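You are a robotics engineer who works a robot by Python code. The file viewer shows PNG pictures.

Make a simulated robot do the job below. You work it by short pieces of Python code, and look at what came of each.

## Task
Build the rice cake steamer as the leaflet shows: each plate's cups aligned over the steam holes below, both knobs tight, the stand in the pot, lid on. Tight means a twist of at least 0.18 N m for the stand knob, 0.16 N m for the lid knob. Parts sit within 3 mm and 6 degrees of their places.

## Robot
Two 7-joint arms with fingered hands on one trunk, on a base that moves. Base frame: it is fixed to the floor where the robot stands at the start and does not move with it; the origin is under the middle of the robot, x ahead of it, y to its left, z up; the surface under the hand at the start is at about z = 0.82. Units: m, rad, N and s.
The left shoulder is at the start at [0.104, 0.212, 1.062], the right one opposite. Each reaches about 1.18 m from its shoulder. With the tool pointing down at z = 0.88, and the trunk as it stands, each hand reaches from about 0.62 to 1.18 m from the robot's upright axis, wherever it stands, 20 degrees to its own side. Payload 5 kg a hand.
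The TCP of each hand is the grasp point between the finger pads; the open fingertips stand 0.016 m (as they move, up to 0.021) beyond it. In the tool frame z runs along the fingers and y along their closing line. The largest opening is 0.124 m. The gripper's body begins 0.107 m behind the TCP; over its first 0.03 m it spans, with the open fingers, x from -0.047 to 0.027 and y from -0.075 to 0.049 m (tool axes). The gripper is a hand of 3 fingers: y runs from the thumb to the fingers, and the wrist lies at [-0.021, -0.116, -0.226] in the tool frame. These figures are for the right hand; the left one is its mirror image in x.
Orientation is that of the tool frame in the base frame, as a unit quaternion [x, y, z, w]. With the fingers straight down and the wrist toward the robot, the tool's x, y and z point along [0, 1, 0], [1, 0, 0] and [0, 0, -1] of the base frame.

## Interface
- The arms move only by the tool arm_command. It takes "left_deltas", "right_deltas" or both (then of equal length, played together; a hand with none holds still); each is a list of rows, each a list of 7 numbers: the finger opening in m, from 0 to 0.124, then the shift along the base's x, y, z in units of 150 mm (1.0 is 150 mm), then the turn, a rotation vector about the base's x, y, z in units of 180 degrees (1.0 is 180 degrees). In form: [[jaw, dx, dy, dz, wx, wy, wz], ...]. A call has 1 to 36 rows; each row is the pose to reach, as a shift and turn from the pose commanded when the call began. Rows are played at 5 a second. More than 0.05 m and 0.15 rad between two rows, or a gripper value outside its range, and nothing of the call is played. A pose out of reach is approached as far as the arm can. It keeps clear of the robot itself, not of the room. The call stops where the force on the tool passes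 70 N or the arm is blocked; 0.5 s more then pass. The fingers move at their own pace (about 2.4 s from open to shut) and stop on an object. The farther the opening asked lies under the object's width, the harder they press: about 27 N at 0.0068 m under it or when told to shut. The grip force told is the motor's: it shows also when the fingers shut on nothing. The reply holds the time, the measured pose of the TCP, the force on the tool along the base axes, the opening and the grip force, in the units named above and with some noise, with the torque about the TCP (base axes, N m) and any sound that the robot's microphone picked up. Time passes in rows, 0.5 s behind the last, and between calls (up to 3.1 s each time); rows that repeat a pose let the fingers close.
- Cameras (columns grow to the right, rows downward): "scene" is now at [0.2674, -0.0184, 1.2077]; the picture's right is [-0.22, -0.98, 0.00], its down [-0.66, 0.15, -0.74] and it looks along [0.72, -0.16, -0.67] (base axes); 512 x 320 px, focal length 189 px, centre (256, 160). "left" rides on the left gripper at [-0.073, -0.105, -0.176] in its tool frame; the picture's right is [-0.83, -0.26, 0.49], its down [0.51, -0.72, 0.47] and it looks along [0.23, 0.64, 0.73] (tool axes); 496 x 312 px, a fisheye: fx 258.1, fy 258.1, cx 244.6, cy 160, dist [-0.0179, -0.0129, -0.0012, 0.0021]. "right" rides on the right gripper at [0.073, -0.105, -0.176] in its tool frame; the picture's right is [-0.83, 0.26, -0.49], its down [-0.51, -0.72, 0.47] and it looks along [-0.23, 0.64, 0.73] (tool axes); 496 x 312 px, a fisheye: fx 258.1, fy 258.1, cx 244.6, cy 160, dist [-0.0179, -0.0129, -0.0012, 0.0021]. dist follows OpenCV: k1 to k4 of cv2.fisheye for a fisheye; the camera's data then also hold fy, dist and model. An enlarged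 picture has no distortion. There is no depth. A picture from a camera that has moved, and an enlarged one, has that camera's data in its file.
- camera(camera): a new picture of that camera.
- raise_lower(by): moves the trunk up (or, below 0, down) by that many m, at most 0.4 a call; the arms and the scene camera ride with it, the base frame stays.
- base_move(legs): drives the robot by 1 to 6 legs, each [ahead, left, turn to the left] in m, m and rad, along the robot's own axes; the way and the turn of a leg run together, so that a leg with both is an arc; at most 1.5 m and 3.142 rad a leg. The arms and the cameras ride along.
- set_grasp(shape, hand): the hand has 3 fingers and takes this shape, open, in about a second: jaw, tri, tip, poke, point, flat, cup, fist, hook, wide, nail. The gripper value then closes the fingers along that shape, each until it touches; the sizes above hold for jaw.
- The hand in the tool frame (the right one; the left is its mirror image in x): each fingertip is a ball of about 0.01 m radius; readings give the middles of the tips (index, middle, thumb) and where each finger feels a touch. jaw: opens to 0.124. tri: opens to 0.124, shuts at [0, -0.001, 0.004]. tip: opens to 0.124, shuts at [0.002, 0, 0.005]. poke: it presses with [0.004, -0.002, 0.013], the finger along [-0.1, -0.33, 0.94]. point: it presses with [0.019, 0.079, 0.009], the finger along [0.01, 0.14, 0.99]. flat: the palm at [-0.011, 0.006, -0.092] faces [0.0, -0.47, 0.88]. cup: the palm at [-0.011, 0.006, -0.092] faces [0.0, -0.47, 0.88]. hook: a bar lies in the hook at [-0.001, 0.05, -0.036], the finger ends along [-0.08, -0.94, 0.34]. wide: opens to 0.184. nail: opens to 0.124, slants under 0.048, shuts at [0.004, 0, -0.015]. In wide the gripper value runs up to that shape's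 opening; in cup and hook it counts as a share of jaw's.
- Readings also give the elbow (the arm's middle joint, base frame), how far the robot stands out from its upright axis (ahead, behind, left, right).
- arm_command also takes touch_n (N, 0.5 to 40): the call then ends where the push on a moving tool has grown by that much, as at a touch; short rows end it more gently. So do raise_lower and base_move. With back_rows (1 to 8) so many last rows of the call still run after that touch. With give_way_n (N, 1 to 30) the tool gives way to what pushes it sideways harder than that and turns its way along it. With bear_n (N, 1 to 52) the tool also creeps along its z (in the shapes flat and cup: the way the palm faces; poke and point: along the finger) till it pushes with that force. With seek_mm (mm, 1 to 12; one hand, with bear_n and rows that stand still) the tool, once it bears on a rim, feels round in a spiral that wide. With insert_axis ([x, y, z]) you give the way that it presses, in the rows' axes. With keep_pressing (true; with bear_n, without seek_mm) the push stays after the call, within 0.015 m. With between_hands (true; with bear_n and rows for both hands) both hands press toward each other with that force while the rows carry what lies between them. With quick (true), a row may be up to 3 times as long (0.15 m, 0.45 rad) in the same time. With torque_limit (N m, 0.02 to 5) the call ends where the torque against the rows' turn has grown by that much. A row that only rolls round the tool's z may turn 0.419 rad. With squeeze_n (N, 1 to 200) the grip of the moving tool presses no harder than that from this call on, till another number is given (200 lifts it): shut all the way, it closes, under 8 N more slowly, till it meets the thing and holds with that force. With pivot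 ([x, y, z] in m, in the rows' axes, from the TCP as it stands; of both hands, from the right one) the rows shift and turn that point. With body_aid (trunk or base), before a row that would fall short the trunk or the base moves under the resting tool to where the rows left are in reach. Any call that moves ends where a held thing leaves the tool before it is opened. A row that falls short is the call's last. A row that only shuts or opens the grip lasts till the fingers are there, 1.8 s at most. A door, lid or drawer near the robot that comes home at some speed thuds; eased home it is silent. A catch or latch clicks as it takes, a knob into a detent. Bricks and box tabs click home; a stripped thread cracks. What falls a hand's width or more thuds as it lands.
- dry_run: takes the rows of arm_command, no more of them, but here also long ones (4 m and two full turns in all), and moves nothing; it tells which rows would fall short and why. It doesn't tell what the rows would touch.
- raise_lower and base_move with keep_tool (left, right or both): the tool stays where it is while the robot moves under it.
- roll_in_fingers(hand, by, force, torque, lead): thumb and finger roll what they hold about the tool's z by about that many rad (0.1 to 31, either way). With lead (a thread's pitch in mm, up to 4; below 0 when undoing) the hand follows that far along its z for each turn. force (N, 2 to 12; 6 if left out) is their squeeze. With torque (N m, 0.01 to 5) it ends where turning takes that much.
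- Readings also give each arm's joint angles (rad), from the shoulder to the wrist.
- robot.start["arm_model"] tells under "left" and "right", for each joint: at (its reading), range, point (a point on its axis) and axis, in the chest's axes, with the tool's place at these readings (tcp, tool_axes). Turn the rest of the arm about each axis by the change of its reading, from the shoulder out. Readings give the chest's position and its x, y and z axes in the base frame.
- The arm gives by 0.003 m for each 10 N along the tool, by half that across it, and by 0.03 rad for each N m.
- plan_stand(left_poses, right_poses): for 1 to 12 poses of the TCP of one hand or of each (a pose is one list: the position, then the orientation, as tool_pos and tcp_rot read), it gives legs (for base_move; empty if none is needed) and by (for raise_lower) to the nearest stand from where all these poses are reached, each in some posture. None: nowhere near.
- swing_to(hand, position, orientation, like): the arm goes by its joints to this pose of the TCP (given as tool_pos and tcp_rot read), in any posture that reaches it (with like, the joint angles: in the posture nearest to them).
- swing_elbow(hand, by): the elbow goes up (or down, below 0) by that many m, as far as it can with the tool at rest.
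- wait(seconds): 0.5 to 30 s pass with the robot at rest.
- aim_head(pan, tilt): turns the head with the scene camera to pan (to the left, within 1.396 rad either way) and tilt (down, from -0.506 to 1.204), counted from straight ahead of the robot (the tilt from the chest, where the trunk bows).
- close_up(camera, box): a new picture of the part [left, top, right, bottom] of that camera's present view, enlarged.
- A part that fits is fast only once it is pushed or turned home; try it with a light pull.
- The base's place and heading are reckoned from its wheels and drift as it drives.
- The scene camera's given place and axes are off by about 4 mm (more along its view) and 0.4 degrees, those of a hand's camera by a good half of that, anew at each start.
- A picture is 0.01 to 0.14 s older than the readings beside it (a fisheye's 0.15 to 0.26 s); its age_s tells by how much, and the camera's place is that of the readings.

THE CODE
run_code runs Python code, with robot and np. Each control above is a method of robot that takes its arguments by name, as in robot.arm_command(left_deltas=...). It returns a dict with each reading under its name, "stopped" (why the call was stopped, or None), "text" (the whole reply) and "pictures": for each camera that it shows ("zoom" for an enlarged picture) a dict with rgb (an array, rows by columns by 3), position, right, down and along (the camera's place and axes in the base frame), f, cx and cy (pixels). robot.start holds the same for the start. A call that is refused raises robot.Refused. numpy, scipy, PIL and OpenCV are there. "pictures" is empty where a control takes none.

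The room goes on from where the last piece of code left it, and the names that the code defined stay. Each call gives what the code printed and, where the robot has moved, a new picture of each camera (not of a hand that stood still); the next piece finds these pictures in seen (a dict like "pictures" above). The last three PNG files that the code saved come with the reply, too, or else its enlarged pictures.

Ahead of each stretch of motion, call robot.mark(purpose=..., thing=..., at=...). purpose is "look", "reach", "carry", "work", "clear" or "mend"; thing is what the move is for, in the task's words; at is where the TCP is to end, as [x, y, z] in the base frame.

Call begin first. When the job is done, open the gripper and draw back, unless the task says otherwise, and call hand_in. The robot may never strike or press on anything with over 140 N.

Request:
begin()

```text
The code runs in /workdir/runs/start0.
time: 0.0
left_tool_pos: [0.8235, 0.0629, 1.1782]
left_tcp_rot: [0.707, 0.707, 0.0, 0.0]
left_force: [0.0, -0.4, -0.4]
left_ft_torque: [-0.02, 0.02, -0.02]
left_gripper_width: 0.1236
left_grasp_force: 0.1
left_shape: jaw
left_fingertips: [[-0.0085, 0.0717, 0.0038], [0.0156, 0.0714, 0.0043], [-0.0001, -0.0718, 0.002]]
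left_joint angles: [2.552, 0.538, -1.297, 1.56, -1.845, 1.672, -2.171]
left_elbow: [0.5046, 0.4238, 1.209]
right_tool_pos: [0.584, -0.4487, 1.163]
right_tcp_rot: [0.707, 0.707, -0.001, 0.0]
right_force: [-0.4, -0.6, 0.3]
right_ft_torque: [0.04, 0.04, 0.01]
right_gripper_width: 0.1236
right_grasp_force: 0.0
right_shape: jaw
right_fingertips: [[0.0086, 0.0712, 0.0047], [-0.0159, 0.0721, 0.0048], [-0.0003, -0.0718, 0.0023]]
right_joint angles: [1.881, 1.23, -0.3, 2.014, -1.707, 1.965, -2.578]
right_elbow: [0.2794, -0.6577, 1.0389]
trunk travel left (down, up): [-0.25, 0.313]
robot x, y, heading: [0.001, -0.0022, -0.001]
stands out: [0.919, 0.3, 0.517, 0.751]
chest position: [0.0885, 0.0002, 1.0737]
chest axes: [[0.7945, 0.0, -0.6072], [0.0, 1.0, 0.0], [0.6072, 0.0, 0.7945]]
head pan, tilt: [-0.222, 0.74]
at 0 s; pictures: scene, right, left
```

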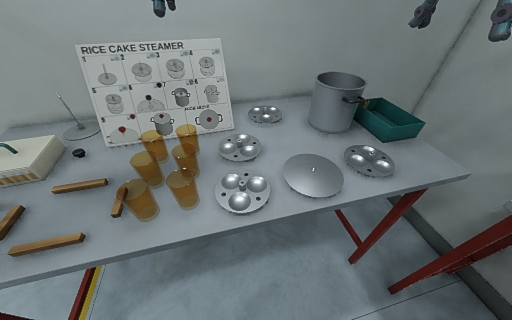

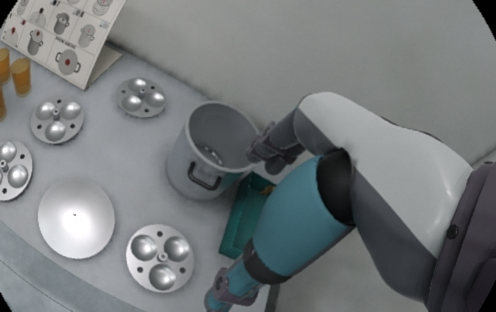

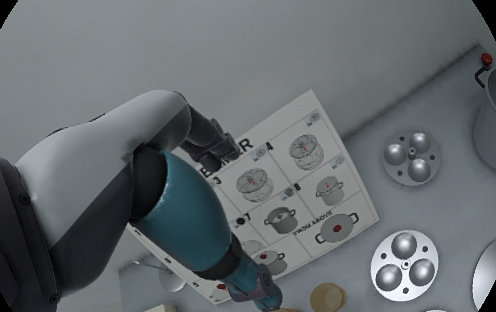

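```python
from PIL import Image
import cv2, os
print(robot.start.keys())
for k,v in robot.start['pictures'].items():
    print(k,{a:b for a,b in v.items() if a!='rgb'})
print(robot.start['arm_model'])
def save(p,name):
    Image.fromarray(p['rgb'] if isinstance(p,dict) else p).save(name)
r=robot.close_up(camera='scene',box=[70,30,240,150])
print(r['text'])
p=r['pictures']['zoom']; print(p['rgb'].shape,{a:b for a,b in p.items() if a!='rgb'})
save(p,'leaf.png')
r=robot.close_up(camera='scene',box=[75,45,160,100]); save(r['pictures']['zoom'],'leaf1.png')
r=robot.close_up(camera='scene',box=[150,40,235,95]); save(r['pictures']['zoom'],'leaf2.png')
```

```text
dict_keys(['stopped', 'text', 'time', 'left_tool_pos', 'left_tcp_rot', 'left_force', 'left_ft_torque', 'left_gripper_width', 'left_grasp_force', 'left_shape', 'left_fingertips', 'left_joint angles', 'left_elbow', 'right_tool_pos', 'right_tcp_rot', 'right_force', 'right_ft_torque', 'right_gripper_width', 'right_grasp_force', 'right_shape', 'right_fingertips', 'right_joint angles', 'right_elbow', 'trunk travel left (down, up)', 'robot x, y, heading', 'stands out', 'chest position', 'chest axes', 'head pan, tilt', 'pictures', 'arm_model'])
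scene {'position': array([ 0.2674, -0.0184,  1.2077]), 'right': array([-0.2191, -0.9757,  0.    ]), 'down': array([-0.6583,  0.1478, -0.7381]), 'along': array([ 0.7201, -0.1617, -0.6747]), 'f': 189.0, 'cx': 256.0, 'cy': 160.0, 'age_s': 0.041}
right {'position': array([ 0.4798, -0.3755,  1.3402]), 'right': array([ 0.2607, -0.8296,  0.4938]), 'down': array([-0.7215, -0.5072, -0.4713]), 'along': array([ 0.6415, -0.2334, -0.7308]), 'f': 258.1, 'cx': 244.6, 'cy': 160.0, 'fy': 258.1, 'dist': array([-0.0179, -0.0129, -0.0012,  0.0021]), 'model': 'fisheye', 'age_s': 0.202}
left {'position': array([ 0.72  , -0.0099,  1.3532]), 'right': array([-0.2614, -0.8305, -0.4918]), 'down': array([-0.7218,  0.5065, -0.4717]), 'along': array([ 0.6408,  0.2317, -0.732 ]), 'f': 258.1, 'cx': 244.6, 'cy': 160.0, 'fy': 258.1, 'dist': array([-0.0179, -0.0129, -0.0012,  0.0021]), 'model': 'fisheye', 'age_s': 0.182}
{'left': {'at': [2.55185, 0.53826, -1.29591, 1.55963, -1.84464, 1.67185, -2.17171], 'range': [[-1.15192, 2.96706], [-0.40143, 2.56563], [-2.56563, 2.56563], [0.03491, 2.51327], [-2.86234, 2.86234], [-2.00713, 2.00713], [-3.00197, 3.00197]], 'point': [[0.02, 0.1279, 0.0], [0.02, 0.2117, 0.0], [0.0885, 0.2853, 0.1024], [0.2502, 0.4273, 0.3615], [0.275, 0.3301, 0.4673], [0.2912, 0.0837, 0.6382], [0.3442, 0.0837, 0.6234]], 'axis': [[0.0, -1.0, 0.0], [-0.8311, 0.0, 0.5561], [-0.4775, -0.5126, -0.7136], [0.8773, -0.233, -0.4196], [-0.0542, 0.8206, -0.569], [0.2219, 0.5654, 0.7944], [-0.9631, 0.0, 0.269]], 'slides': [False, False, False, False, False, False, False], 'tcp': [0.5202, 0.0623, 0.5293], 'tool_axes': [[0.0, 1.0, 0.0], [0.7945, 0.0, 0.6073], [0.6073, 0.0, -0.7945]]}, 'right': {'at': [1.88077, 1.23081, -0.3002, 2.01463, -1.70763, 1.96472, -2.5775], 'range': [[-1.15192, 2.96706], [-0.40143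, 2.56563], [-2.56563, 2.56563], [0.03491, 2.51327], [-2.86234, 2.86234], [-2.00713, 2.00713], [-3.00197, 3.00197]], 'point': [[0.02, -0.128, 0.0], [0.02, -0.2117, 0.0], [0.0656, -0.347, 0.0146], [0.171, -0.6592, 0.0844], [0.1583, -0.6185, 0.2238], [0.1104, -0.4702, 0.4805], [0.1633, -0.4702, 0.4657]], 'axis': [[0.0, -1.0, 0.0], [0.3051, 0.0, -0.9523], [0.3177, -0.9427, 0.1018], [-0.9478, -0.3186, 0.0069], [-0.1598, 0.4938, 0.8547], [-0.1439, 0.845, -0.5151], [0.9631, 0.0, -0.269]], 'slides': [False, False, False, False, False, False, False], 'tcp': [0.3393, -0.4488, 0.3716], 'tool_axes': [[-0.0001, 1.0, -0.0002], [0.7945, 0.0002, 0.6073], [0.6073, -0.0001, -0.7945]]}}
2.67 times; it has an f, cx and cy of its own
(320, 512, 3) {'position': array([ 0.2674, -0.0184,  1.2077]), 'right': array([-0.2191, -0.9757,  0.    ]), 'down': array([-0.6583,  0.1478, -0.7381]), 'along': array([ 0.7201, -0.1617, -0.6747]), 'f': 503.9, 'cx': 525.3, 'cy': 346.7, 'age_s': 0.041}
at 0 s; pictures: leaf.png, leaf1.png, leaf2.png
```

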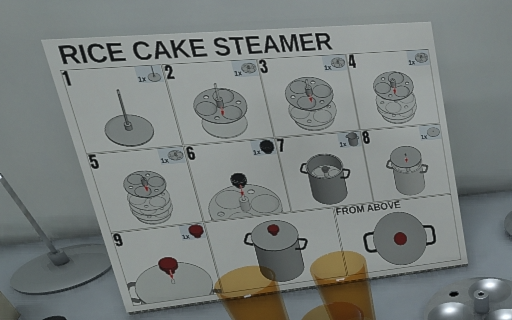

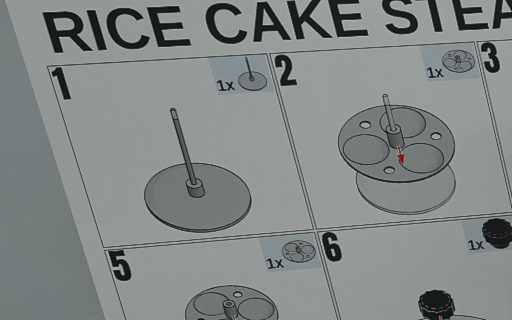

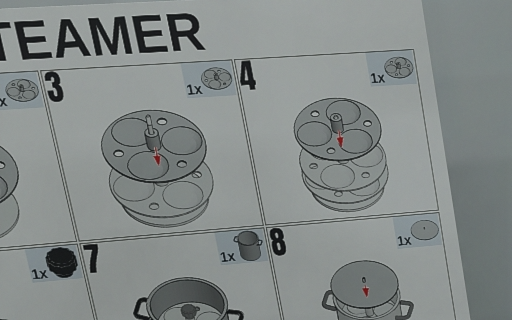

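```python
r=robot.close_up(camera='scene',box=[90,78,175,131]); save(r['pictures']['zoom'],'leaf1.png')
r=robot.close_up(camera='scene',box=[155,70,240,123]); save(r['pictures']['zoom'],'leaf2.png')
r=robot.close_up(camera='scene',box=[95,100,195,155]); save(r['pictures']['zoom'],'leaf3.png')
```

```text
at 0 s; pictures: leaf1.png, leaf2.png, leaf3.png
```

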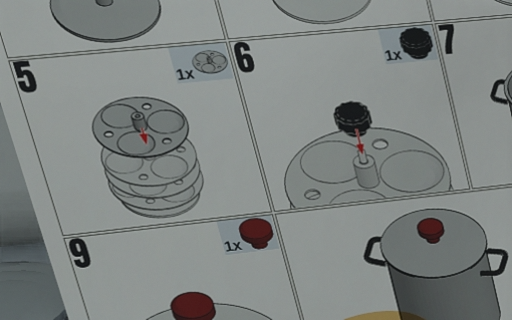

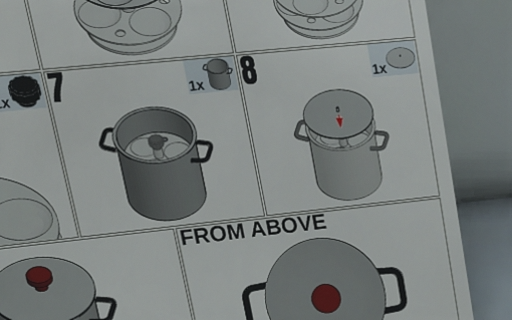

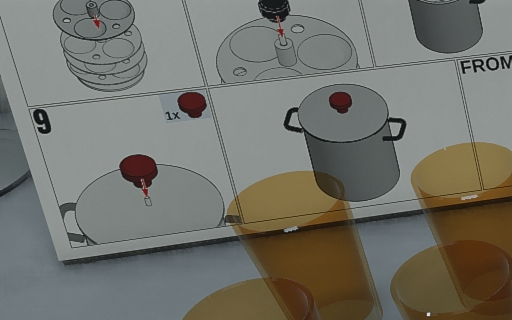

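```python
r=robot.close_up(camera='scene',box=[20,85,140,165]); save(r['pictures']['zoom'],'a1.png')
r=robot.close_up(camera='scene',box=[200,95,400,220]); save(r['pictures']['zoom'],'a2.png')
r=robot.close_up(camera='scene',box=[295,60,435,150]); save(r['pictures']['zoom'],'a3.png')
```

```text
at 0 s; pictures: a1.png, a2.png, a3.png
```

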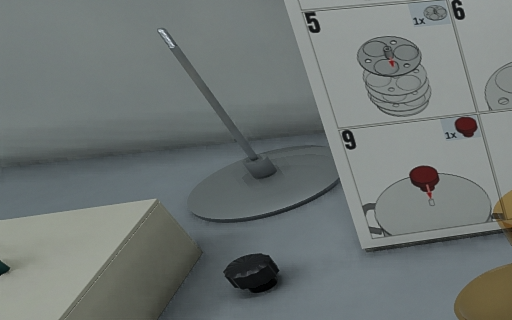

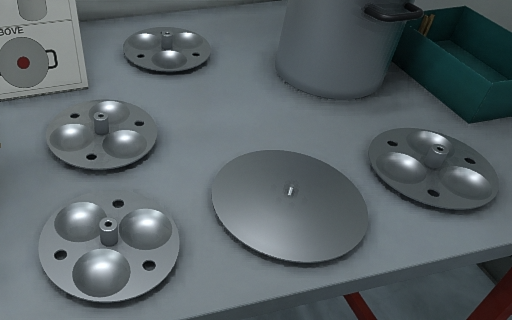

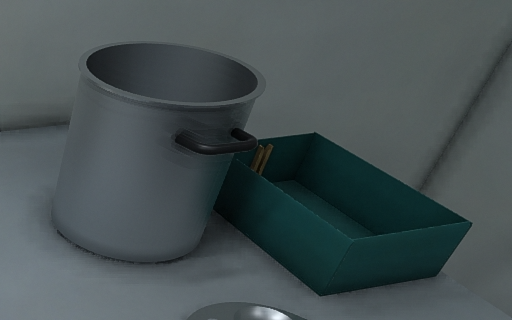

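```python
r=robot.close_up(camera='right',box=[140,80,300,220]); save(r['pictures']['zoom'],'a1.png')
r=robot.close_up(camera='left',box=[400,20,496,150]); save(r['pictures']['zoom'],'a2.png')
r=robot.close_up(camera='right',box=[20,170,220,300]); save(r['pictures']['zoom'],'a3.png')
```

```text
at 0 s; pictures: a1.png, a2.png, a3.png
```

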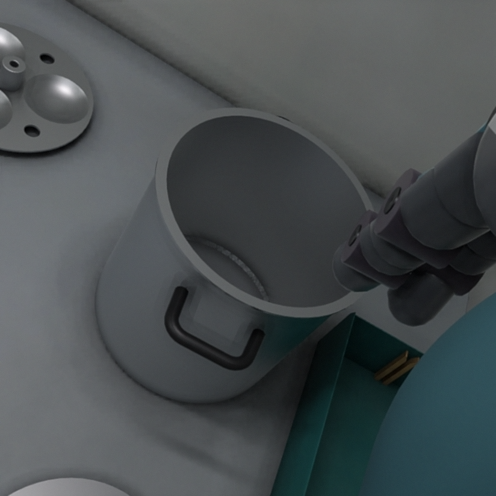

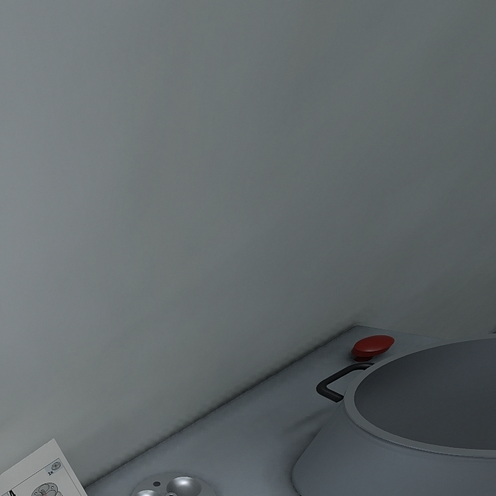

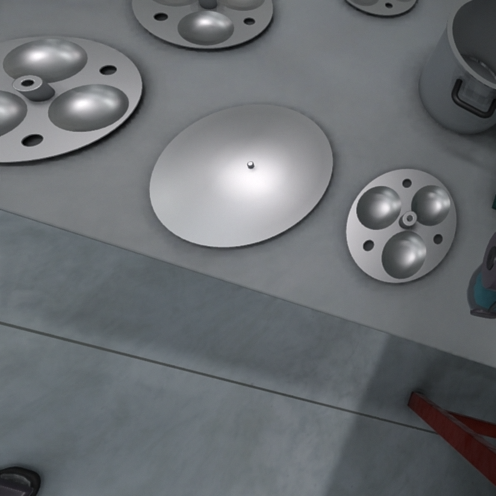

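```python
from scipy.spatial.transform import Rotation as Rot
from scipy.optimize import least_squares
def ray(p,u,v):
    if p.get('model')=='fisheye':
        K=np.array([[p['f'],0,p['cx']],[0,p['fy'],p['cy']],[0,0,1.]])
        xd=(u-p['cx'])/p['f']; yd=(v-p['cy'])/p['fy']; td=np.hypot(xd,yd); th=td; k=p['dist']
        for i in range(20):
            f=th*(1+k[0]*th**2+k[1]*th**4+k[2]*th**6+k[3]*th**8)-td
            df=1+3*k[0]*th**2+5*k[1]*th**4+7*k[2]*th**6+9*k[3]*th**8
            th-=f/df
        d=np.array([np.sin(th)*xd/max(td,1e-9),np.sin(th)*yd/max(td,1e-9),np.cos(th)])
    else:
        d=np.array([(u-p['cx'])/p['f'],(v-p['cy'])/p['f'],1.])
    w=d[0]*np.array(p['right'])+d[1]*np.array(p['down'])+d[2]*np.array(p['along'])
    return w/np.linalg.norm(w)
def atz(p,u,v,z):
    d=ray(p,u,v); o=np.array(p['position']); return o+d*(z-o[2])/d[2]
def proj(p,X):
    X=np.atleast_2d(X)-np.array(p['position'])
    x=X@np.array(p['right']); y=X@np.array(p['down']); z=X@np.array(p['along'])
    if p.get('model')=='fisheye':
        r=np.hypot(x,y); th=np.arctan2(r,z); k=p['dist']
        td=th*(1+k[0]*th**2+k[1]*th**4+k[2]*th**6+k[3]*th**8)
        return np.c_[p['cx']+p['f']*td*x/r,p['cy']+p['fy']*td*y/r]
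    return np.c_[p['cx']+p['f']*x/z,p['cy']+p['f']*y/z]
def tri(obs):
    A=np.zeros((3,3)); b=np.zeros(3)
    for p,u,v in obs:
        d=ray(p,u,v); M=np.eye(3)-np.outer(d,d); A+=M; b+=M@np.array(p['position'])
    X=np.linalg.solve(A,b)
    res=[np.linalg.norm((np.eye(3)-np.outer(ray(p,u,v),ray(p,u,v)))@(X-np.array(p['position']))) for p,u,v in obs]
    return X,np.round(res,4)
np.set_printoptions(precision=4,suppress=True)
S=robot.start['pictures']
def zoom(cam,box,name=None):
    p=robot.close_up(camera=cam,box=[float(b) for b in box])['pictures']['zoom']
    if name: save(p,name)
    return p
def zoomat(cam,X,half,name=None,P=None):
    P=P or robot.camera(camera=cam)['pictures'][cam]
    u,v=proj(P,X)[0]; H,W=P['rgb'].shape[:2]
    hw=half; hh=half*H/W if cam=='scene' else half
    return zoom(cam,[max(0,u-hw),max(0,v-hh),min(W,u+hw),min(H,v+hh)],name)
# plates' hub tops
print('plate A(front)',tri([(S['scene'],242,183),(S['right'],2,163)]))
print('plate B(mid)',tri([(S['scene'],239,141),(S['right'],56,113),(S['left'],405,265)]))
print('plate C(back)',tri([(S['scene'],265,108),(S['right'],142,93),(S['left'],412,151)]))
print('plate D(right)',tri([(S['scene'],371,153),(S['right'],162,257)]))
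print('lid stud',tri([(S['scene'],314,168),(S['right'],75,214)]))
for n,(u,v) in dict(stand=(81,127),knob=(79,155),pot=(331,122),edge1=(0,286),edge2=(470,176),back=(0,130),back2=(310,96)).items():
    print(n,atz(S['scene'],u,v,0.82))
print('red',atz(S['left'],486,60,0.84))
```

```text
plate A(front) (array([ 0.5659, -0.0531,  0.8558]), array([0.0033, 0.0033]))
plate B(mid) (array([ 0.7433, -0.0716,  0.8474]), array([0.0047, 0.0056, 0.0023]))
plate C(back) (array([ 0.935 , -0.208 ,  0.8478]), array([0.0061, 0.0082, 0.0024]))
plate D(right) (array([ 0.5974, -0.4393,  0.8519]), array([0.0063, 0.0063]))
lid stud (array([ 0.5827, -0.2532,  0.8462]), array([0.0047, 0.0047]))
stand [1.0046 0.4901 0.82  ]
knob [0.8252 0.4243 0.82  ]
pot [ 0.8313 -0.4446  0.82  ]
edge1 [0.4595 0.3998 0.82  ]
edge2 [ 0.4863 -0.6779  0.82  ]
back [1.0472 0.7718 0.82  ]
back2 [ 1.071  -0.4661  0.82  ]
red [ 1.0181 -0.6201  0.84  ]
at 0 s; pictures: none, as the robot has not moved
```

```python
Z={}
def zs(u,v,w=85.4):
    h=w*320/512
    return zoom('scene',[u-w/2,v-h/2,u+w/2,v+h/2])
Z['A']=zs(243,192); Z['B']=zs(240,147); Z['C']=zs(265,114); Z['D']=zs(369,160); Z['lid']=zs(313,175); Z['stand']=zs(78,118); Z['knob']=zs(79,153)
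def up(img,k=2): return cv2.resize(img,None,fx=k,fy=k,interpolation=cv2.INTER_CUBIC)
save(up(Z['A']['rgb']),'a1.png'); save(up(Z['C']['rgb']),'a2.png'); save(up(Z['lid']['rgb']),'a3.png')
```

```text
at 0 s; pictures: a1.png, a2.png, a3.png
```

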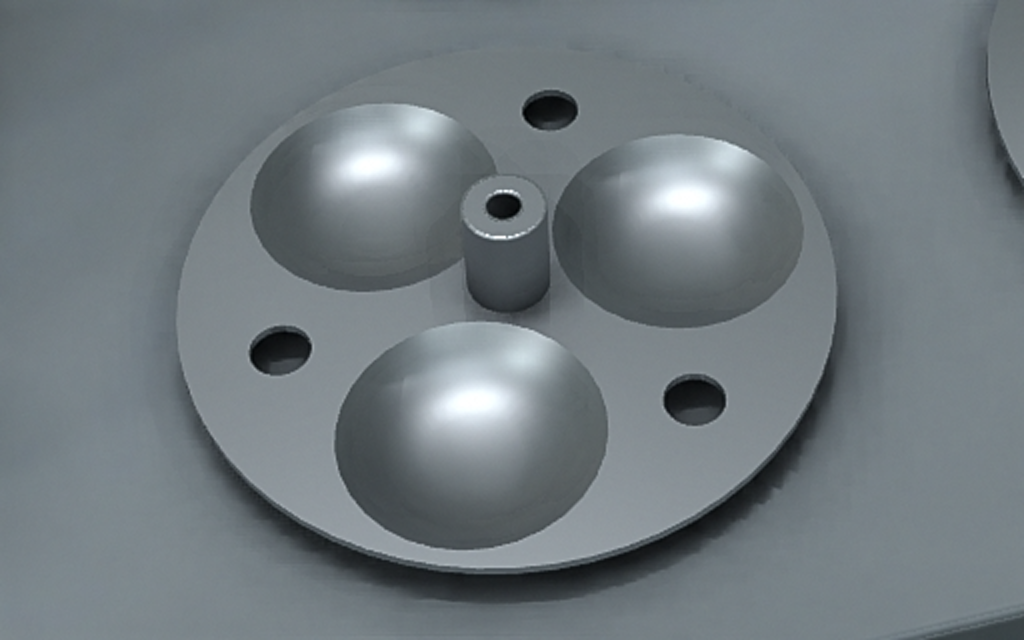

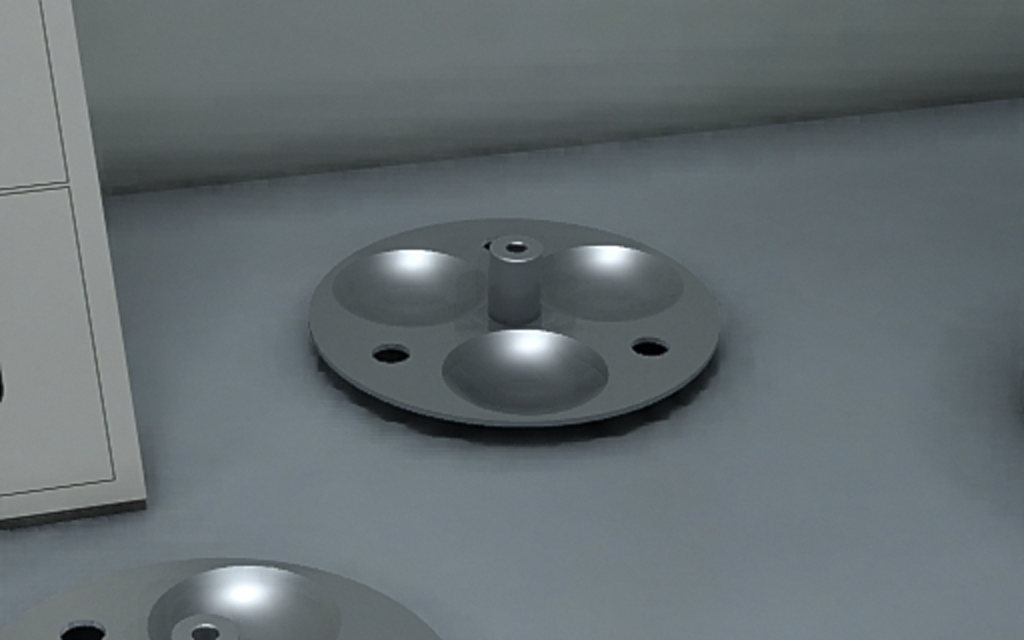

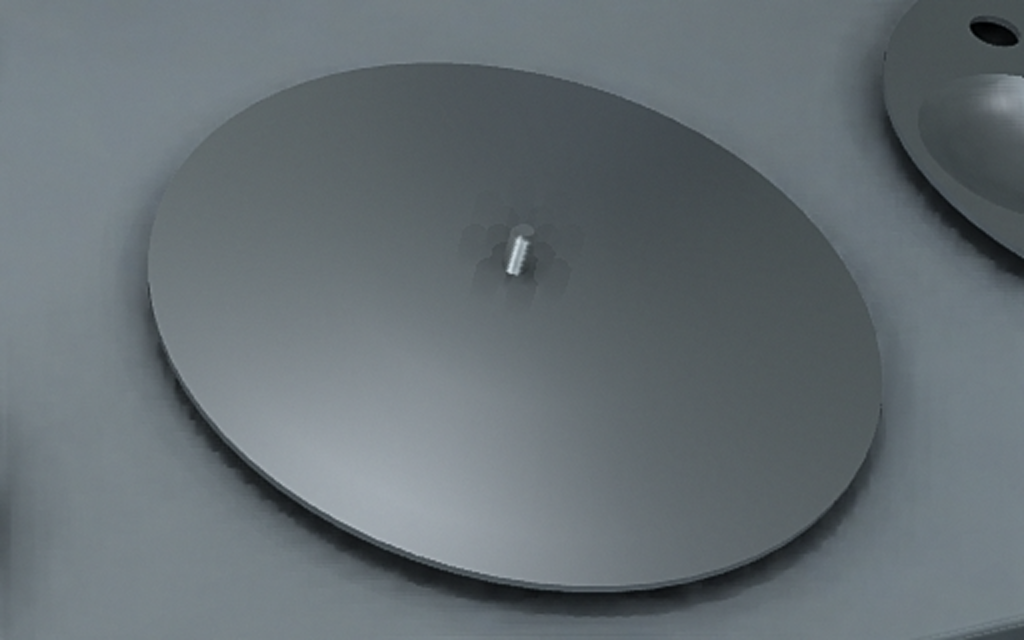

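```python
save(np.vstack([up(Z['B']['rgb']),up(Z['D']['rgb'])]),'a1.png')
Z['stand']=zoom('scene',[35,85,143,152.5])
save(up(Z['stand']['rgb']),'a2.png'); save(up(Z['knob']['rgb']),'a3.png')
```

```text
at 0 s; pictures: a1.png, a2.png, a3.png
```

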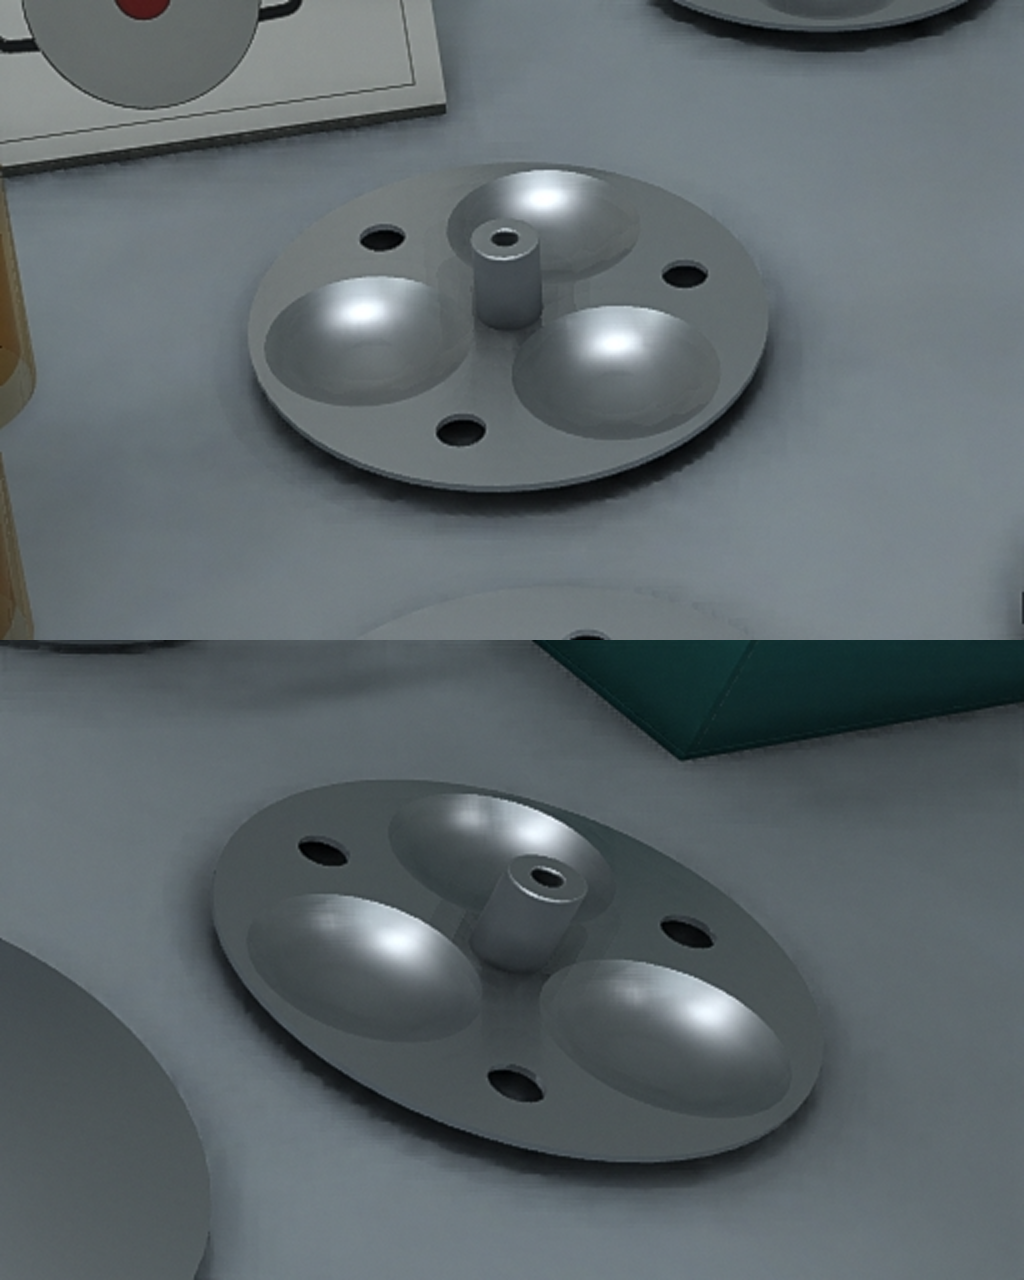

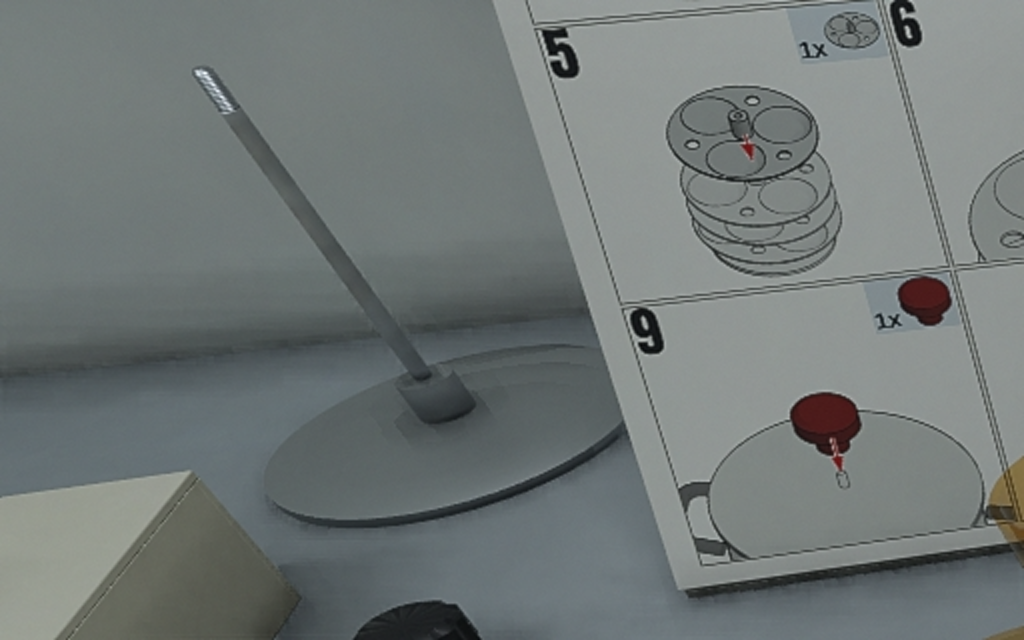

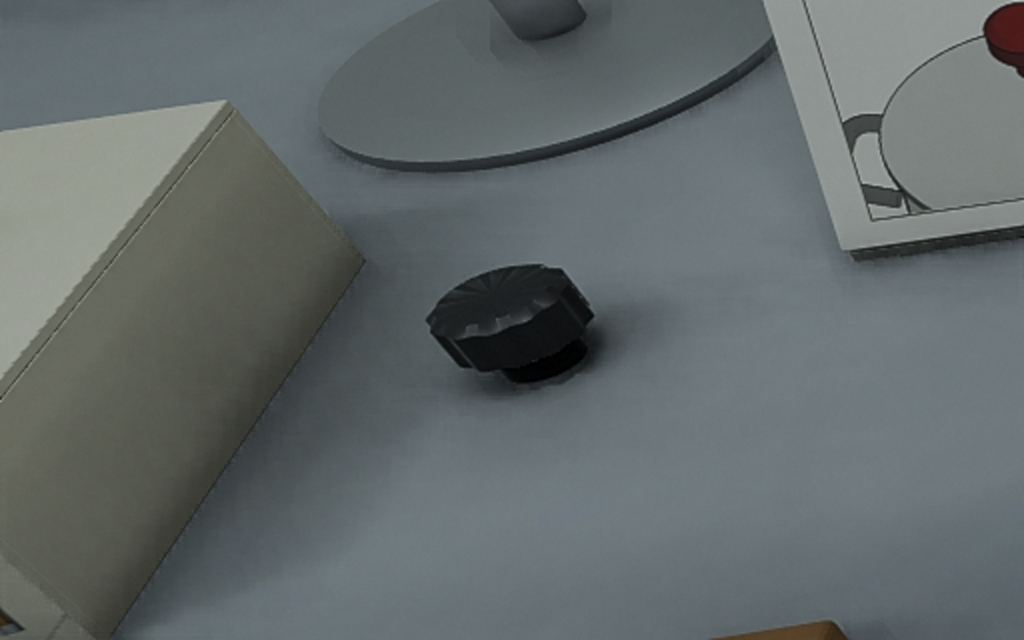

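```python
def zh(cam,u,v,h=42):
    return zoom(cam,[max(u-h,0),max(v-h,0),min(u+h,496),min(v+h,312)])
Z['lB']=zh('left',405,265); Z['lC']=zh('left',412,155); Z['rD']=zh('right',161,258); Z['rB']=zh('right',57,118); Z['rC']=zh('right',142,97); Z['rlid']=zh('right',76,218,46)
for k in ['lB','lC','rD','rB','rC','rlid']: print(k,Z[k]['rgb'].shape,{a:b for a,b in Z[k].items() if a!='rgb'})
save(np.hstack([Z['lB']['rgb'],Z['lC']['rgb']]),'a1.png')
save(np.hstack([Z['rB']['rgb'],Z['rC']['rgb']]),'a2.png')
save(np.hstack([Z['rD']['rgb'],Z['rlid']['rgb']]),'a3.png')
```

```text
lB (496, 496, 3) {'position': array([ 0.72  , -0.0099,  1.3532]), 'right': array([-0.2614, -0.8305, -0.4918]), 'down': array([-0.7218,  0.5065, -0.4717]), 'along': array([ 0.6408,  0.2317, -0.732 ]), 'f': 662.7, 'cx': -337.2, 'cy': -144.4, 'age_s': 0.182}
lC (496, 496, 3) {'position': array([ 0.72  , -0.0099,  1.3532]), 'right': array([-0.2614, -0.8305, -0.4918]), 'down': array([-0.7218,  0.5065, -0.4717]), 'along': array([ 0.6408,  0.2317, -0.732 ]), 'f': 863.1, 'cx': -458.9, 'cy': 271.2, 'age_s': 0.182}
rD (496, 496, 3) {'position': array([ 0.4798, -0.3755,  1.3402]), 'right': array([ 0.2607, -0.8296,  0.4938]), 'down': array([-0.7215, -0.5072, -0.4713]), 'along': array([ 0.6415, -0.2334, -0.7308]), 'f': 1090.3, 'cx': 669.5, 'cy': -243.1, 'age_s': 0.202}
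rB (496, 496, 3) {'position': array([ 0.4798, -0.3755,  1.3402]), 'right': array([ 0.2607, -0.8296,  0.4938]), 'down': array([-0.7215, -0.5072, -0.4713]), 'along': array([ 0.6415, -0.2334, -0.7308]), 'f': 665.4, 'cx': 920.5, 'cy': 416.2, 'age_s': 0.202}
rC (496, 496, 3) {'position': array([ 0.4798, -0.3755,  1.3402]), 'right': array([ 0.2607, -0.8296,  0.4938]), 'down': array([-0.7215, -0.5072, -0.4713]), 'along': array([ 0.6415, -0.2334, -0.7308]), 'f': 1121.1, 'cx': 764.8, 'cy': 572.2, 'age_s': 0.202}
rlid (496, 496, 3) {'position': array([ 0.4798, -0.3755,  1.3402]), 'right': array([ 0.2607, -0.8296,  0.4938]), 'down': array([-0.7215, -0.5072, -0.4713]), 'along': array([ 0.6415, -0.2334, -0.7308]), 'f': 672.5, 'cx': 843.7, 'cy': 26.4, 'age_s': 0.202}
at 0 s; pictures: a1.png, a2.png, a3.png
```

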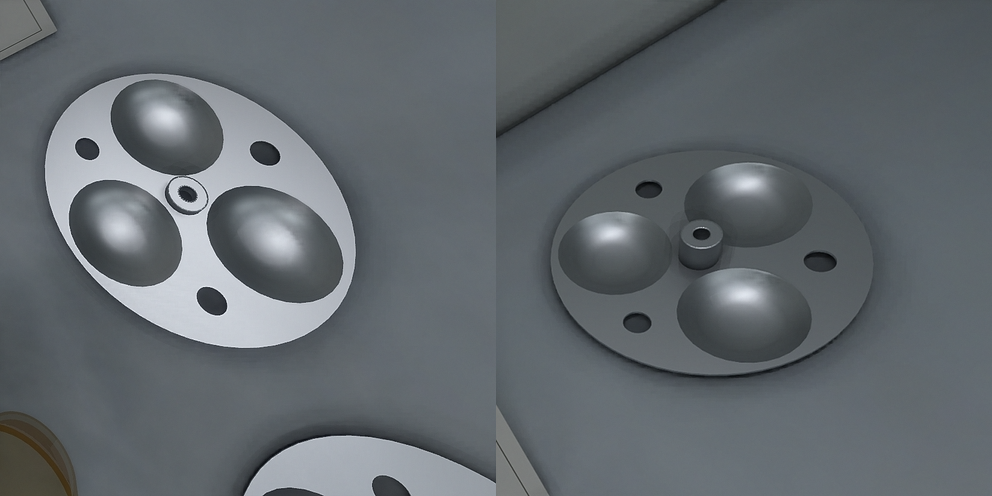

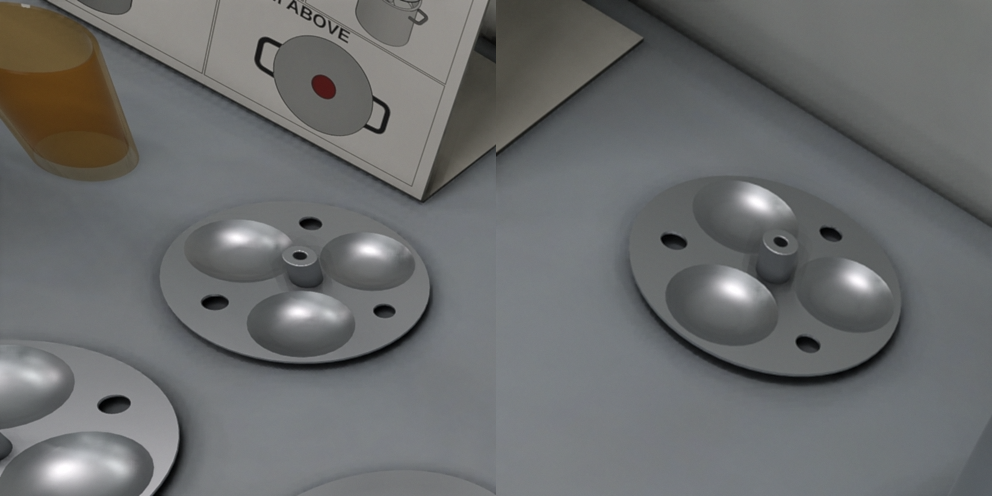

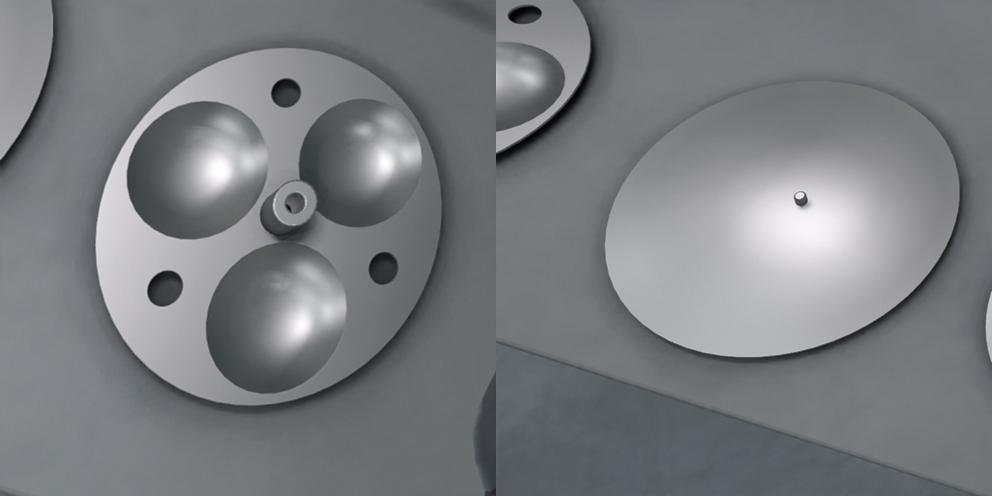

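```python
obs=[('scene','A','A',(504,206),[(550,110),(281,350),(695,399)],2),
('scene','B','B',(505,239),[(382,237),(685,274),(461,430)],2),
('scene','C','C',(516,247),[(391,353),(650,347)],2),
('scene','D','D',(547,237),[(323,211),(687,292),(516,444)],2),
('left','lB','B',(187,194),[(87,149),(265,153),(212,301)],1),
('left','lC','C',(205.5,234),[(153,189),(324,261),(141,323)],1),
('right','rB','B',(300,255.5),[(311,223.5),(215,302),(384,311)],1),
('right','rC','C',(284,242),[(178,241),(335,234),(312,344)],1),
('right','rD','D',(295,203),[(286,93),(165,288),(383,268)],1)]
def corr(p,c):
    # c: shift (camera axes) and rotvec (camera axes)
    if c is None: return p
    R=np.c_[p['right'],p['down'],p['along']]; U,_,Vt=np.linalg.svd(R); R=U@Vt
    q=dict(p); q['position']=np.array(p['position'])+R@c[:3]
    R2=R@Rot.from_rotvec(c[3:]).as_matrix()
    q['right'],q['down'],q['along']=R2.T
    return q
names='ABCD'
init=[]
for n in names:
    o=[o for o in obs if o[2]==n][0]
    c=atz(Z[o[1]],o[3][0]/2,o[3][1]/2,0.852); h=atz(Z[o[1]],o[4][0][0]/2,o[4][0][1]/2,0.83)
    init+=[c[0],c[1],np.arctan2(h[1]-c[1],h[0]-c[0])]
x0=np.r_[init,0.83,0.852,0.05,np.zeros(18)]
def res(x):
    cam={'scene':x[15:21],'left':x[21:27],'right':x[27:33]}
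    out=[]
    for c,k,n,hub,holes,s in obs:
        i=names.index(n); px,py,th=x[3*i:3*i+3]; p=corr(Z[k],cam[c])
        out+=list((proj(p,[px,py,x[13]])[0]-np.array(hub)/s)/0.7)
        H=np.array([[px+x[14]*np.cos(th+j*2*np.pi/3),py+x[14]*np.sin(th+j*2*np.pi/3),x[12]] for j in range(3)]); uv=proj(p,H)
        for h in holes:
            d=uv-np.array(h)/s; out+=list(d[np.argmin((d**2).sum(1))]/0.7)
    out+=list(cam['scene']/np.array([.003,.003,.005,.005,.005,.005]))
    for c in ['left','right']: out+=list(cam[c]/np.array([.002,.002,.003,.004,.004,.004]))
    return np.array(out)
sol=least_squares(res,x0,x_scale=0.001); x=sol.x
cov=np.linalg.inv(sol.jac.T@sol.jac)
print(np.sqrt(np.mean(sol.fun**2)),np.abs(sol.fun).max())
for i,n in enumerate(names): print(n,x[3*i:3*i+2],np.degrees(x[3*i+2])%120)
print('zplate,zhub,r',x[12:15],np.sqrt(np.diag(cov))[:15]); print(x[15:].reshape(3,6))
CAL={'scene':x[15:21],'left':x[21:27],'right':x[27:33]}
PL={n:x[3*i:3*i+3].copy() for i,n in enumerate(names)}
zp,zhub=x[12:14]
def fitcircle(P):
    P=np.array(P)[:,:2]; A=np.c_[2*P,np.ones(len(P))]; s=np.linalg.lstsq(A,(P**2).sum(1),rcond=None)[0]
    r=np.sqrt(s[2]+s[0]**2+s[1]**2); return s[:2],r,np.abs(np.linalg.norm(P-s[:2],axis=1)-r).max()
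p=corr(Z['A'],CAL['scene'])
f=lambda pts,z:fitcircle([atz(p,u/2,v/2,z) for u,v in pts])
print('plate',f([(177,310),(837,295),(490,569),(530,45),(300,518),(700,513)],zp))
print('hub',f([(461,207),(547,207),(504,174),(504,240)],zhub))
print('bore',f([(486,206),(522,206),(504,192),(504,220)],zhub))
print('hubbase',f([(467,280),(550,280),(508,311),(480,302),(537,302)],zp))
print('cup',f([(335,440),(608,428),(482,321),(462,549)],zp))
print('stud',tri([(corr(Z['lid'],CAL['scene']),262,115),(corr(Z['rlid'],CAL['right']),304,196)]))
p=corr(Z['lid'],CAL['scene'])
for z in [0.82,0.825,0.83]: print('lid',z,f([(148,260),(440,63),(882,385),(600,587),(300,503),(700,126),(250,110),(800,531)],z))
p=corr(Z['rlid'],CAL['right'])
for z in [0.82,0.825,0.83]: print('lid r',z,f([(109*2,245*2),(464*2,190*2),(324*2,81*2),(254*2,357*2)],z))
```

```text
0.3907566548727601 1.4887026133331587
A [ 0.5684 -0.0526] 99.4203022415991
B [ 0.7433 -0.0729] 36.583269249600505
C [ 0.9352 -0.2084] 110.81632733811851
D [ 0.598  -0.4431] 26.00274620321744
zplate,zhub,r [0.8284 0.8526 0.0502] [0.0019 0.0017 0.0046 0.0025 0.0018 0.0035 0.0035 0.0019 0.0039 0.002
 0.0024 0.0035 0.0037 0.0036 0.0003]
[[-0.0008  0.0019 -0.0074 -0.0021  0.0041 -0.004 ]
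 [ 0.0013 -0.0003 -0.0004 -0.0003  0.0005  0.0003]
 [ 0.     -0.0015  0.0017  0.0035 -0.0008  0.0028]]
plate (array([ 0.5686, -0.0527]), np.float64(0.07044641169323679), np.float64(0.00021342749672118022))
hub (array([ 0.5682, -0.0526]), np.float64(0.008928277788653956), np.float64(2.662813590407695e-05))
bore (array([ 0.5683, -0.0526]), np.float64(0.0037647747629519822), np.float64(3.710310760265739e-05))
hubbase (array([ 0.5689, -0.0527]), np.float64(0.008912856241764399), np.float64(0.00013984136926814723))
cup (array([ 0.532 , -0.0388]), np.float64(0.027465574702307288), np.float64(8.031080089513504e-06))
stud (array([ 0.5826, -0.2531,  0.8483]), array([0.0003, 0.0003]))
lid 0.82 (array([ 0.5887, -0.2581]), np.float64(0.08523390774914678), np.float64(0.0018113671164622785))
lid 0.825 (array([ 0.5845, -0.255 ]), np.float64(0.08414475657820215), np.float64(0.0017882207810683143))
lid 0.83 (array([ 0.5804, -0.252 ]), np.float64(0.08305560540726178), np.float64(0.0017650744456695205))
lid r 0.82 (array([ 0.584 , -0.2514]), np.float64(0.08460556799955725), np.float64(8.354443960871538e-05))
lid r 0.825 (array([ 0.583 , -0.2526]), np.float64(0.08379156654160505), np.float64(8.274064741016496e-05))
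lid r 0.83 (array([ 0.5821, -0.2538]), np.float64(0.0829775650836538), np.float64(8.193685520831162e-05))
at 0 s; pictures: none, as the robot has not moved
```

```python
p=corr(Z['stand'],CAL['scene'])
for z in [0.819,0.822]:
    c=f([(265,483),(290,511),(350,521),(450,508),(550,470),(620,420),(560,345),(480,354),(360,392),(300,430)],z); print('base',z,c)
def height_at(p,u,v,xy):
    d=ray(p,u,v); o=p['position']; t=((np.array(xy)-o[:2])@d[:2])/(d[:2]@d[:2]); X=o+t*d; return X[2],np.linalg.norm(X[:2]-xy)
print('rod top',height_at(p,203/2,70/2,c[0]),'thread end',height_at(p,232/2,112/2,c[0]),'collar top',height_at(p,425/2,378/2,c[0]),'collar bot',height_at(p,446/2,408/2,c[0]))
print('rod w',np.linalg.norm(ray(p,290/2,207/2)-ray(p,307/2,195/2))*np.linalg.norm(np.r_[c[0],0.9]-p['position']))
print('leaflet corner',atz(p,688/2,596/2,0.818),'box corner',atz(p,299/2,597/2,0.818))
p=corr(Z['knob'],CAL['scene'])
print('knob foot',f([(500,372),(520,383),(550,381),(575,369),(588,350)],0.818))
for z in [0.835,0.84,0.845]: print('knob top',f([(427,320),(450,288),(500,267),(545,265),(570,283),(550,308),(505,330),(455,338)],z))
Z['pot']=zoom('scene',[285,65,400,137]); save(up(Z['pot']['rgb']),'a1.png')
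Z['gl']=zoom('scene',[85,115,265,228]); save(up(Z['gl']['rgb']),'a2.png')
Z['red']=zoom('left',[456,40,496,80]); save(Z['red'],'a3.png')
```

```text
base 0.819 (array([0.9714, 0.4722]), np.float64(0.06025913188213289), np.float64(0.0011219938228978765))
base 0.822 (array([0.966 , 0.4684]), np.float64(0.05979830120320515), np.float64(0.0011134133943642849))
rod top (np.float64(0.962268653428516), np.float64(0.0008798179027246985)) thread end (np.float64(0.9478906519820638), np.float64(0.0005565483007113862)) collar top (np.float64(0.8438155108391789), np.float64(0.0006249906611056066)) collar bot (np.float64(0.8306293040468351), np.float64(0.0004346655004202522))
rod w 0.0065230265293148145
leaflet corner [0.8401 0.3513 0.818 ] box corner [0.8679 0.4816 0.818 ]
knob foot (array([0.8102, 0.4145]), np.float64(0.009469018916424094), np.float64(0.0009756551159660672))
knob top (array([0.8158, 0.4183]), np.float64(0.015357946692472056), np.float64(0.001064966553111616))
knob top (array([0.8085, 0.4126]), np.float64(0.015153873870464678), np.float64(0.001050815525342216))
knob top (array([0.8011, 0.4068]), np.float64(0.014949801048507341), np.float64(0.0010366644976081835))
at 0 s; pictures: a1.png, a2.png, a3.png
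```

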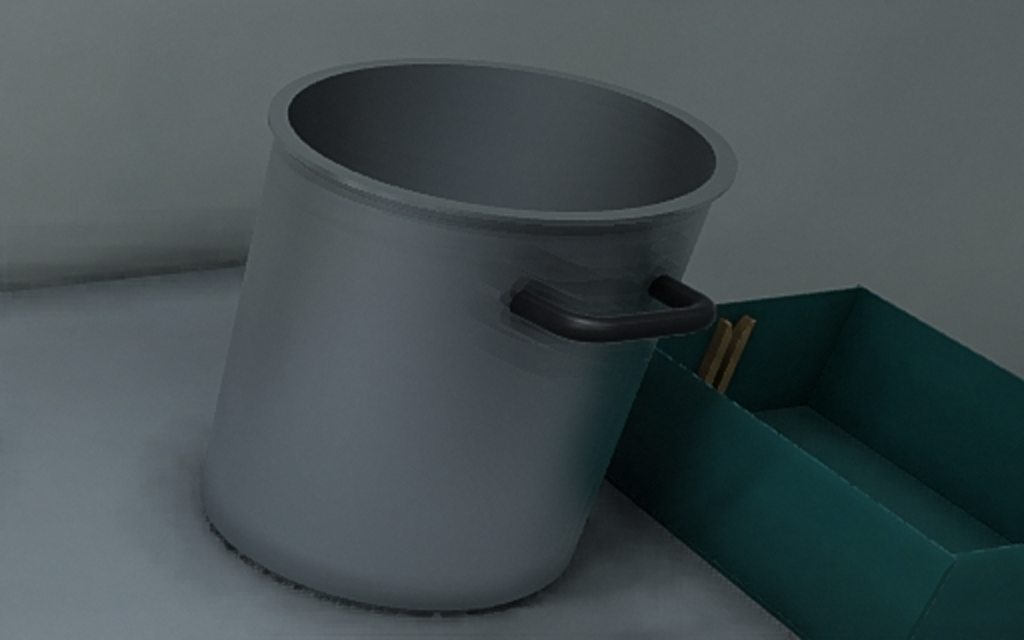

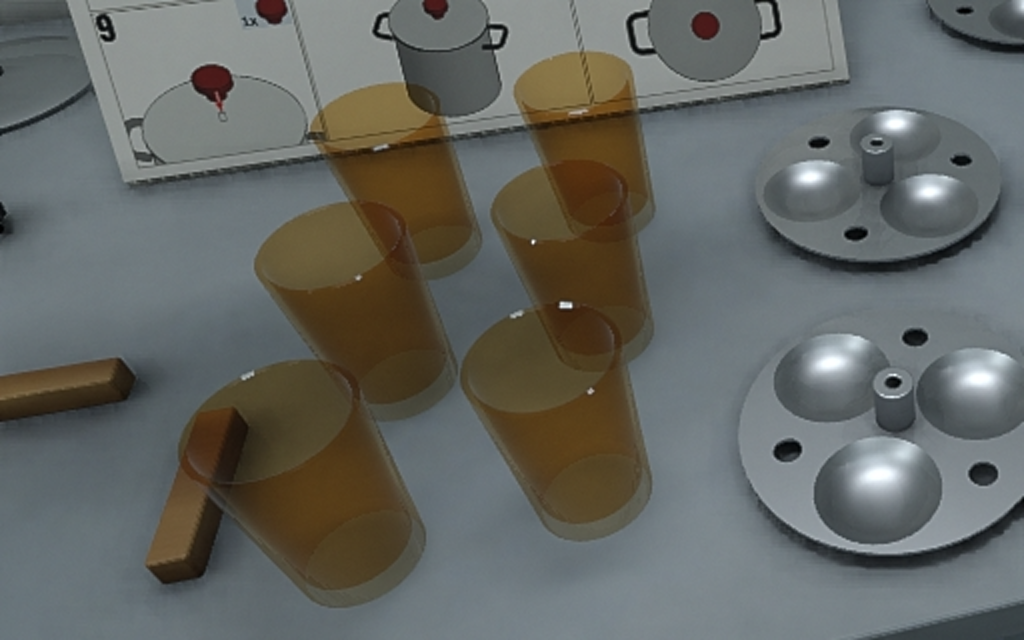

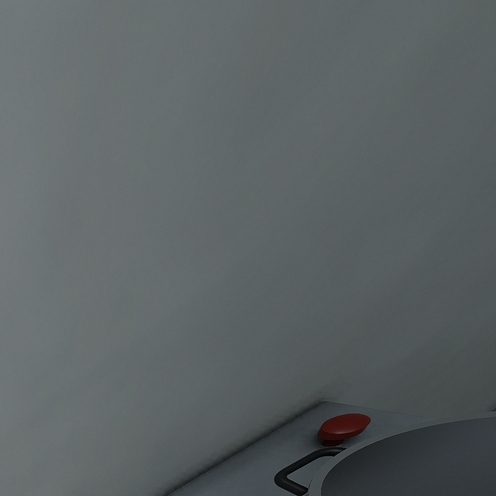

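```python
p=corr(Z['pot'],CAL['scene'])
print('potbase',f([(205,515),(240,555),(310,592),(400,611),(480,610),(540,592)],0.818))
for z in [0.97,0.98,0.99,1.0]:
    print(z,'outer',f([(268,115),(330,72),(440,58),(600,80),(700,122),(737,170),(690,208),(580,220),(450,212),(330,175)],z),'inner',f([(288,112),(345,76),(440,64),(600,87),(690,126),(716,165),(670,200),(570,211),(450,201),(340,165)],z))
Z['rpot']=zoom('right',[160,90,280,210]); save(up(Z['rpot']['rgb']),'a1.png')
p=corr(Z['red'],CAL['left'])
for z in [0.83,0.835,0.84,0.845]: print('red',atz(p,345,424,z), np.linalg.norm(atz(p,320,430,z)-atz(p,370,419,z)))
print('corner',atz(p,326,402,0.818),atz(p,168,495,0.818))
p=corr(Z['gl'],CAL['scene'])
for u,v in [(365,565),(595,498),(400,382),(605,333),(435,245),(610,212)]: print('glass',atz(p,u/2,v/2,0.818))
print('glass h',height_at(p,542/2,358/2,atz(p,595/2,498/2,0.818)[:2]))
print('leaflet',atz(p,125/2,184/2,0.818),atz(p,848/2,82/2,0.818))
ps=corr(S['scene'],CAL['scene'])
# leaflet top corners
for (u,v),y in [((74,45),0.351),((220,38),-0.03)]:
    d=ray(ps,u,v); o=ps['position']
    for xx in [0.88,0.9,0.92,0.95]: print(u,xx,o+d*(xx-o[0])/d[0])
print('back edge',atz(ps,0,131,0.818),atz(ps,240,102,0.818),atz(ps,310,96,0.818))
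print('front edge',atz(ps,0,283,0.818),atz(ps,250,223,0.818),atz(ps,470,174,0.818))
print('tray',atz(ps,384,142,0.818),atz(ps,417,137,0.818),atz(ps,353,118,0.818))
```

```text
potbase (array([ 0.8318, -0.437 ]), np.float64(0.07951610000711196), np.float64(0.0005541925920317381))
0.97 outer (array([ 0.8613, -0.4591]), np.float64(0.0884076553532128), np.float64(0.0032294569613725704)) inner (array([ 0.862 , -0.4601]), np.float64(0.08018212918566486), np.float64(0.0021976304529807283))
0.98 outer (array([ 0.8364, -0.4407]), np.float64(0.084743635158648), np.float64(0.003095613399105482)) inner (array([ 0.8371, -0.4417]), np.float64(0.07685901265909853), np.float64(0.0021065505309110083))
0.99 outer (array([ 0.8116, -0.4224]), np.float64(0.08107961496407835), np.float64(0.002961769836833675)) inner (array([ 0.8121, -0.4233]), np.float64(0.07353589613252996), np.float64(0.0020154706088444108))
1.0 outer (array([ 0.7867, -0.404 ]), np.float64(0.0774155947695227), np.float64(0.002827926274581047)) inner (array([ 0.7872, -0.4049]), np.float64(0.07021277960596635), np.float64(0.001924390686780575))
red [ 1.0278 -0.6474  0.83  ] 0.04277985559731253
red [ 1.0248 -0.6413  0.835 ] 0.042370898358246444
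red [ 1.0219 -0.6352  0.84  ] 0.0419619411191807
red [ 1.0189 -0.6291  0.845 ] 0.04155298388011465
corner [ 1.0871 -0.6931  0.818 ] [ 1.0826 -0.4506  0.818 ]
glass [0.5475 0.1727 0.818 ]
glass [0.5608 0.0815 0.818 ]
glass [0.6489 0.1747 0.818 ]
glass [0.661  0.0798 0.818 ]
glass [0.7486 0.172  0.818 ]
glass [0.757  0.0795 0.818 ]
glass h (np.float64(0.9081250327911312), np.float64(0.0008614454314725647))
leaflet [0.8428 0.3548 0.818 ] [ 0.8599 -0.0702  0.818 ]
74 0.88 [0.88   0.303  1.1027]
74 0.9 [0.9    0.3133 1.0992]
74 0.92 [0.92   0.3236 1.0957]
74 0.95 [0.95   0.3391 1.0904]
220 0.88 [ 0.88   -0.0541  1.106 ]
220 0.9 [ 0.9    -0.0553  1.1025]
220 0.92 [ 0.92   -0.0565  1.0991]
220 0.95 [ 0.95   -0.0584  1.094 ]
back edge [1.03   0.7649 0.818 ] [ 1.0805 -0.1271  0.818 ] [ 1.0739 -0.4722  0.818 ]
front edge [0.4587 0.4064 0.818 ] [ 0.4762 -0.053   0.818 ] [ 0.4892 -0.6999  0.818 ]
tray [ 0.6738 -0.5646  0.818 ] [ 0.6742 -0.7017  0.818 ] [ 0.8413 -0.555   0.818 ]
at 0 s; pictures: a1.png
```

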